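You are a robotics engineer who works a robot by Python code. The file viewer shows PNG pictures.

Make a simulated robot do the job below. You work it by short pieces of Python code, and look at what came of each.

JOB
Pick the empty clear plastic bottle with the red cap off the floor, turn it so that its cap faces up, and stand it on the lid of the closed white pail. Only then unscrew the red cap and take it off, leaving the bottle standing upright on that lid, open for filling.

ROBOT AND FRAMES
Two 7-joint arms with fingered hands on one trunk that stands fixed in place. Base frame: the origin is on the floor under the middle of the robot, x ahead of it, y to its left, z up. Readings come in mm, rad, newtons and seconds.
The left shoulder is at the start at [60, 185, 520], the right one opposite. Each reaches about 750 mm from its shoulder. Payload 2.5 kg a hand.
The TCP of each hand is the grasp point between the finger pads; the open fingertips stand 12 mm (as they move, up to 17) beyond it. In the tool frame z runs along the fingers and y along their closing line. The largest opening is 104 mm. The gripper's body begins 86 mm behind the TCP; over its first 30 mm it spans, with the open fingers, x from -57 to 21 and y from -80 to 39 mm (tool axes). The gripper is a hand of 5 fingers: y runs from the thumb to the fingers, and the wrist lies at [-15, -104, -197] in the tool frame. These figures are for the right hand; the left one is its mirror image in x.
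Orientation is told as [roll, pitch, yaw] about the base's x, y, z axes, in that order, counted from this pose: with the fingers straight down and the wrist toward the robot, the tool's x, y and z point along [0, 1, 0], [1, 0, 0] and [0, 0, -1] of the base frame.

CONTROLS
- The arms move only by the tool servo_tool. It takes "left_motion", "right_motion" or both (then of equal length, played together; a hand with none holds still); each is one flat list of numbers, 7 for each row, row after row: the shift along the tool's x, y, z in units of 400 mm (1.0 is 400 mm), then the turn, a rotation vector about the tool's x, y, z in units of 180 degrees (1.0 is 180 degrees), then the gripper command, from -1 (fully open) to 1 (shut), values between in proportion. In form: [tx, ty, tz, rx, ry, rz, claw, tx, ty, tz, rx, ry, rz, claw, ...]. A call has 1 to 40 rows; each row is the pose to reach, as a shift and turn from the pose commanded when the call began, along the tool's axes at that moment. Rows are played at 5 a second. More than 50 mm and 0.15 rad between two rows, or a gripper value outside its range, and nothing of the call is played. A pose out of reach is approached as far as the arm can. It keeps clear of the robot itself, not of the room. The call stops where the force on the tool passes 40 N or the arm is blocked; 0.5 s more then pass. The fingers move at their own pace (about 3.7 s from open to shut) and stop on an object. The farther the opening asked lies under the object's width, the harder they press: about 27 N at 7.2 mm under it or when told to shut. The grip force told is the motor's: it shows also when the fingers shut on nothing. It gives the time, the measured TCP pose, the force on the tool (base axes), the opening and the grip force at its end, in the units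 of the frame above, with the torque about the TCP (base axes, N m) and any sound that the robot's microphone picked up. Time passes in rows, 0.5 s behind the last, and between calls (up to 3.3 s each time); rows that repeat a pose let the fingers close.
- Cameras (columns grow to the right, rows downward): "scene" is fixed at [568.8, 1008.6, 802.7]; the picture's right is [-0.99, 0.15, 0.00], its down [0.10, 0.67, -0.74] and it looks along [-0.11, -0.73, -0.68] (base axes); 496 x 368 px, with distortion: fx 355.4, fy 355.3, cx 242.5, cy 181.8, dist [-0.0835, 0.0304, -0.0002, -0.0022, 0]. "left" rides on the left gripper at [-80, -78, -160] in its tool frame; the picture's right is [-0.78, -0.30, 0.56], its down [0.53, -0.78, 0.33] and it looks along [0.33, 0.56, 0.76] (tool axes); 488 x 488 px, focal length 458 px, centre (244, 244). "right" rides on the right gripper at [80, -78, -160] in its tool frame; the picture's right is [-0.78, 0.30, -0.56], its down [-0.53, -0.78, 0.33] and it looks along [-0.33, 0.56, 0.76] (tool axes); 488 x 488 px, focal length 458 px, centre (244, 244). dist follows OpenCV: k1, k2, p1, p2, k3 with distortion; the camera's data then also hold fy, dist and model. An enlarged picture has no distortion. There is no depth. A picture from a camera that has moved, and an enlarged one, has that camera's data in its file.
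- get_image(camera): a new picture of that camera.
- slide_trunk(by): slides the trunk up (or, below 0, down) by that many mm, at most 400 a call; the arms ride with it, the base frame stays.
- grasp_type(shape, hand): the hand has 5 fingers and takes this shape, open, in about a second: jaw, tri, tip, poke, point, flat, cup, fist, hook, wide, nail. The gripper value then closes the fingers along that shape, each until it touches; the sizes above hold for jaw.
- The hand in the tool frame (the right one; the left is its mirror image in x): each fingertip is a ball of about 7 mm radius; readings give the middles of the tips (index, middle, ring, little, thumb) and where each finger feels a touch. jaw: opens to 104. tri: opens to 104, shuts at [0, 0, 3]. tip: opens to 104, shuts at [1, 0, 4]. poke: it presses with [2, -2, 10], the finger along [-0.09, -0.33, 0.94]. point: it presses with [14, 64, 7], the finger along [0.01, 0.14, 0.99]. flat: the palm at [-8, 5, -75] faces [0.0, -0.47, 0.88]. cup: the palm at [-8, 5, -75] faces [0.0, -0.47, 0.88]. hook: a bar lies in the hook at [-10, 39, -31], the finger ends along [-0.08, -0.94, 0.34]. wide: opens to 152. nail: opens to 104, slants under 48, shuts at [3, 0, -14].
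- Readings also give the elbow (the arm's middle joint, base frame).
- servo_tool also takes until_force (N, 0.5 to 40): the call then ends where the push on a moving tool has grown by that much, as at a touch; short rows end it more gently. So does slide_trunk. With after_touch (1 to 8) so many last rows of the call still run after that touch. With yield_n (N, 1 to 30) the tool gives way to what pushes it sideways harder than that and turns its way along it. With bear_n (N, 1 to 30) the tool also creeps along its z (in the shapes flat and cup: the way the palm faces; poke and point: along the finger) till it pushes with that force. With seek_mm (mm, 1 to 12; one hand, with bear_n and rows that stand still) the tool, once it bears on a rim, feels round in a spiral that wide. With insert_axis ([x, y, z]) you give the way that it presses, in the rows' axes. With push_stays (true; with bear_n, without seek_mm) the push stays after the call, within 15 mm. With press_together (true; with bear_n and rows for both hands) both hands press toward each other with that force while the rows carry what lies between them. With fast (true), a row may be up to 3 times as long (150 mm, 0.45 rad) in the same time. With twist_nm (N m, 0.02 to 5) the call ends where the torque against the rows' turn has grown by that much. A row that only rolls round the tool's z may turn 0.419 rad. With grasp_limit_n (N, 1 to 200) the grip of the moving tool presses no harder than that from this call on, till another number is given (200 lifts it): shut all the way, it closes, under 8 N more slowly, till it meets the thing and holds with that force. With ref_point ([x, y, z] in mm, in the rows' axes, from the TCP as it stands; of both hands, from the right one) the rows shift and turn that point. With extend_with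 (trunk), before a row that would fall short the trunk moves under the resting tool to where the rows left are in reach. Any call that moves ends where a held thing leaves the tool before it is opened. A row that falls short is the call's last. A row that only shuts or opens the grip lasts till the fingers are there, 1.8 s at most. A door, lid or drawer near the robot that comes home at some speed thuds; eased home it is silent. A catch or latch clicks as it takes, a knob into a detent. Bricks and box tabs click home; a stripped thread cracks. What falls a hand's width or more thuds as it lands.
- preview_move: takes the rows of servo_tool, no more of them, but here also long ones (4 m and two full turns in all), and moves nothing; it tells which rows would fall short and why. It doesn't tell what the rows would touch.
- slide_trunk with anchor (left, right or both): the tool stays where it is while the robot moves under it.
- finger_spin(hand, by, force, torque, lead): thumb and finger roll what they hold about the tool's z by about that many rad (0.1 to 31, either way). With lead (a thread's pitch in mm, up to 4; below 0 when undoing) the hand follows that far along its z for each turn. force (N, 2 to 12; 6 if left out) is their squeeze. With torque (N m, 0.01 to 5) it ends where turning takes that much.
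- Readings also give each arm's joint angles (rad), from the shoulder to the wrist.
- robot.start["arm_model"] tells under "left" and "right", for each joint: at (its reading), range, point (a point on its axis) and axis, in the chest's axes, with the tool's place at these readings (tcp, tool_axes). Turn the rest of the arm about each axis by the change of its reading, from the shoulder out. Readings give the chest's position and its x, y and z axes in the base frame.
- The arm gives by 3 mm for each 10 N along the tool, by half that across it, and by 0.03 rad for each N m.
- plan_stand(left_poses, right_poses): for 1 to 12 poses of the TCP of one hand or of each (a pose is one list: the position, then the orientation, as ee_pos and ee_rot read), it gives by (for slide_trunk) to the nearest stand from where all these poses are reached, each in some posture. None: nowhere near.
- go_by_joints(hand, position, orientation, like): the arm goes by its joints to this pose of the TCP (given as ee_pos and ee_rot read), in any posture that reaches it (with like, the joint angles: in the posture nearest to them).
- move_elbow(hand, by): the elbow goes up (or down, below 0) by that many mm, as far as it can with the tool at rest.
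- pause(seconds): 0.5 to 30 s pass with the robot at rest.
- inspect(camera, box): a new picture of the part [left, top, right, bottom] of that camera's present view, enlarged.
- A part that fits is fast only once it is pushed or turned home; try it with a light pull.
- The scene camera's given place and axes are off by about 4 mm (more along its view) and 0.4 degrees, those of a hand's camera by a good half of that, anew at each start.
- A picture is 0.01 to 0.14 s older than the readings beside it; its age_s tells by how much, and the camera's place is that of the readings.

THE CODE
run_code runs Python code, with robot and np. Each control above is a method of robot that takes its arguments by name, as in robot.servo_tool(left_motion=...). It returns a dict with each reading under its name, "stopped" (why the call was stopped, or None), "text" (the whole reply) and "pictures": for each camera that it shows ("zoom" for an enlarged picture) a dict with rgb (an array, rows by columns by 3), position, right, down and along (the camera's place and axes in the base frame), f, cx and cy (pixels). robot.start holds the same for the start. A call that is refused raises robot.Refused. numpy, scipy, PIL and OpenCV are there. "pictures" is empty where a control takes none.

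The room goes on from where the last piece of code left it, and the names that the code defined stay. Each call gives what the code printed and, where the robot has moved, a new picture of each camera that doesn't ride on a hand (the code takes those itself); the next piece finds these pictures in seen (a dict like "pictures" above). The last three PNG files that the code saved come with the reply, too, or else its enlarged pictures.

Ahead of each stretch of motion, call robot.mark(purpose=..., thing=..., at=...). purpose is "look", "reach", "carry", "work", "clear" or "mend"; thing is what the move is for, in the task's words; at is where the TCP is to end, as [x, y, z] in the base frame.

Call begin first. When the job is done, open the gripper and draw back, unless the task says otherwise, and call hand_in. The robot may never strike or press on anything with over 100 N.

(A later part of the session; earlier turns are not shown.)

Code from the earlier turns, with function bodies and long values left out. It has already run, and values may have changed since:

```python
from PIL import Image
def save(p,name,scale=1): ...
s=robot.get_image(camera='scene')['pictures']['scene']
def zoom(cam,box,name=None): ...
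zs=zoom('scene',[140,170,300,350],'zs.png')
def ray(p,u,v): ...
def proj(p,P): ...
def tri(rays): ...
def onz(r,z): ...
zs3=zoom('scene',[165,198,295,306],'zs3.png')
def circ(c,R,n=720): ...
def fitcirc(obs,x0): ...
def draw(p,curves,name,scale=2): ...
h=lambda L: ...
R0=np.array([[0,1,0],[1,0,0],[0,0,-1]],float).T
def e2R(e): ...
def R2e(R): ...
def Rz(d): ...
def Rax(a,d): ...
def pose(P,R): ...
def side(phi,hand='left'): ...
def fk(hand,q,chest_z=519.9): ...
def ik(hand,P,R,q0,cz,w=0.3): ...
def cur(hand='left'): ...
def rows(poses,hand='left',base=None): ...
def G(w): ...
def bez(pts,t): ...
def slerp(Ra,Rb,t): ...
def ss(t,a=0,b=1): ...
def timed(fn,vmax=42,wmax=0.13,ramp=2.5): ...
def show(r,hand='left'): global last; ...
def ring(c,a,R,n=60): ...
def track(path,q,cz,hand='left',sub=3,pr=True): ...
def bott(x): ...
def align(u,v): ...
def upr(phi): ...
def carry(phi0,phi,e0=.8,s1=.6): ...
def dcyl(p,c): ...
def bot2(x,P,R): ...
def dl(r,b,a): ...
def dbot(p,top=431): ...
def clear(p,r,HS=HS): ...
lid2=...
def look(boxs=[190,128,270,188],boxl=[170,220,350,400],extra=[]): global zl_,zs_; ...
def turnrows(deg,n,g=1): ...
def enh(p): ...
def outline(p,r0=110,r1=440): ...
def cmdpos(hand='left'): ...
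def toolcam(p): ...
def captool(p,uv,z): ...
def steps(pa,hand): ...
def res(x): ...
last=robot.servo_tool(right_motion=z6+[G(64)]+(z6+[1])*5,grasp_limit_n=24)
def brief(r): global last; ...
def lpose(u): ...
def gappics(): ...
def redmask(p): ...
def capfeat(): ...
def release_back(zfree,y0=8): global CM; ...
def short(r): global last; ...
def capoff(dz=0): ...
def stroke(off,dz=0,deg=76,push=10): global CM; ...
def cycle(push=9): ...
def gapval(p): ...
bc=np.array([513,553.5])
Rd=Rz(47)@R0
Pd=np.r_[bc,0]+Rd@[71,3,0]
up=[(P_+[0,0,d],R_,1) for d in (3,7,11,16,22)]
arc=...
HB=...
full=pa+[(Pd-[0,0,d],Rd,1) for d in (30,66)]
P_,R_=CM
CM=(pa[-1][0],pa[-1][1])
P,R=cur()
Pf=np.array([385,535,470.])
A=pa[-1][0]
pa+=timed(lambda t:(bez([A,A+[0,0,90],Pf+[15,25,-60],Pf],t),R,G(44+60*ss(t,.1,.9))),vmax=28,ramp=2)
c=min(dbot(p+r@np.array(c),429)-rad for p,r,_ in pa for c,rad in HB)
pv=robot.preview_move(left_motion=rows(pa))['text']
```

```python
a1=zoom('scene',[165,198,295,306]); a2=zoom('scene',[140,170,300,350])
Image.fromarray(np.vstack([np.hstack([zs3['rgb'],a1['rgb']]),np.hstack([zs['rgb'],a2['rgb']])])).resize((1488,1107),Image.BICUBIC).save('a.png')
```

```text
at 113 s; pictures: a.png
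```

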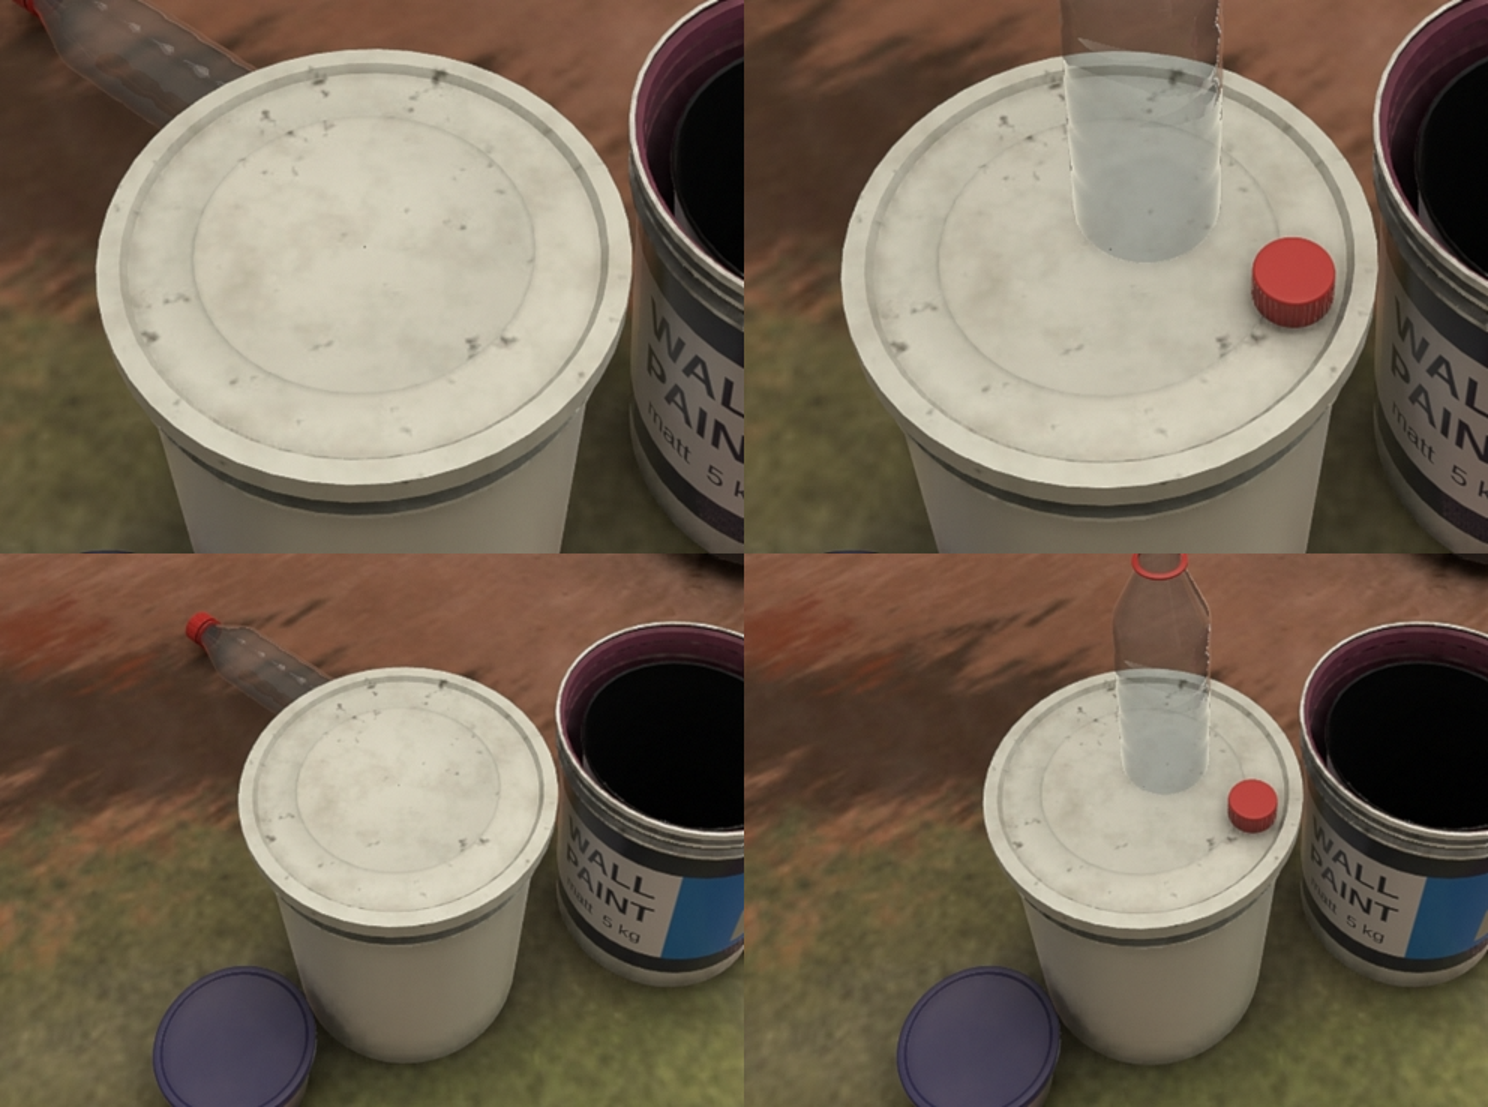

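Request:
hand_in()

```text
Handed in.
```

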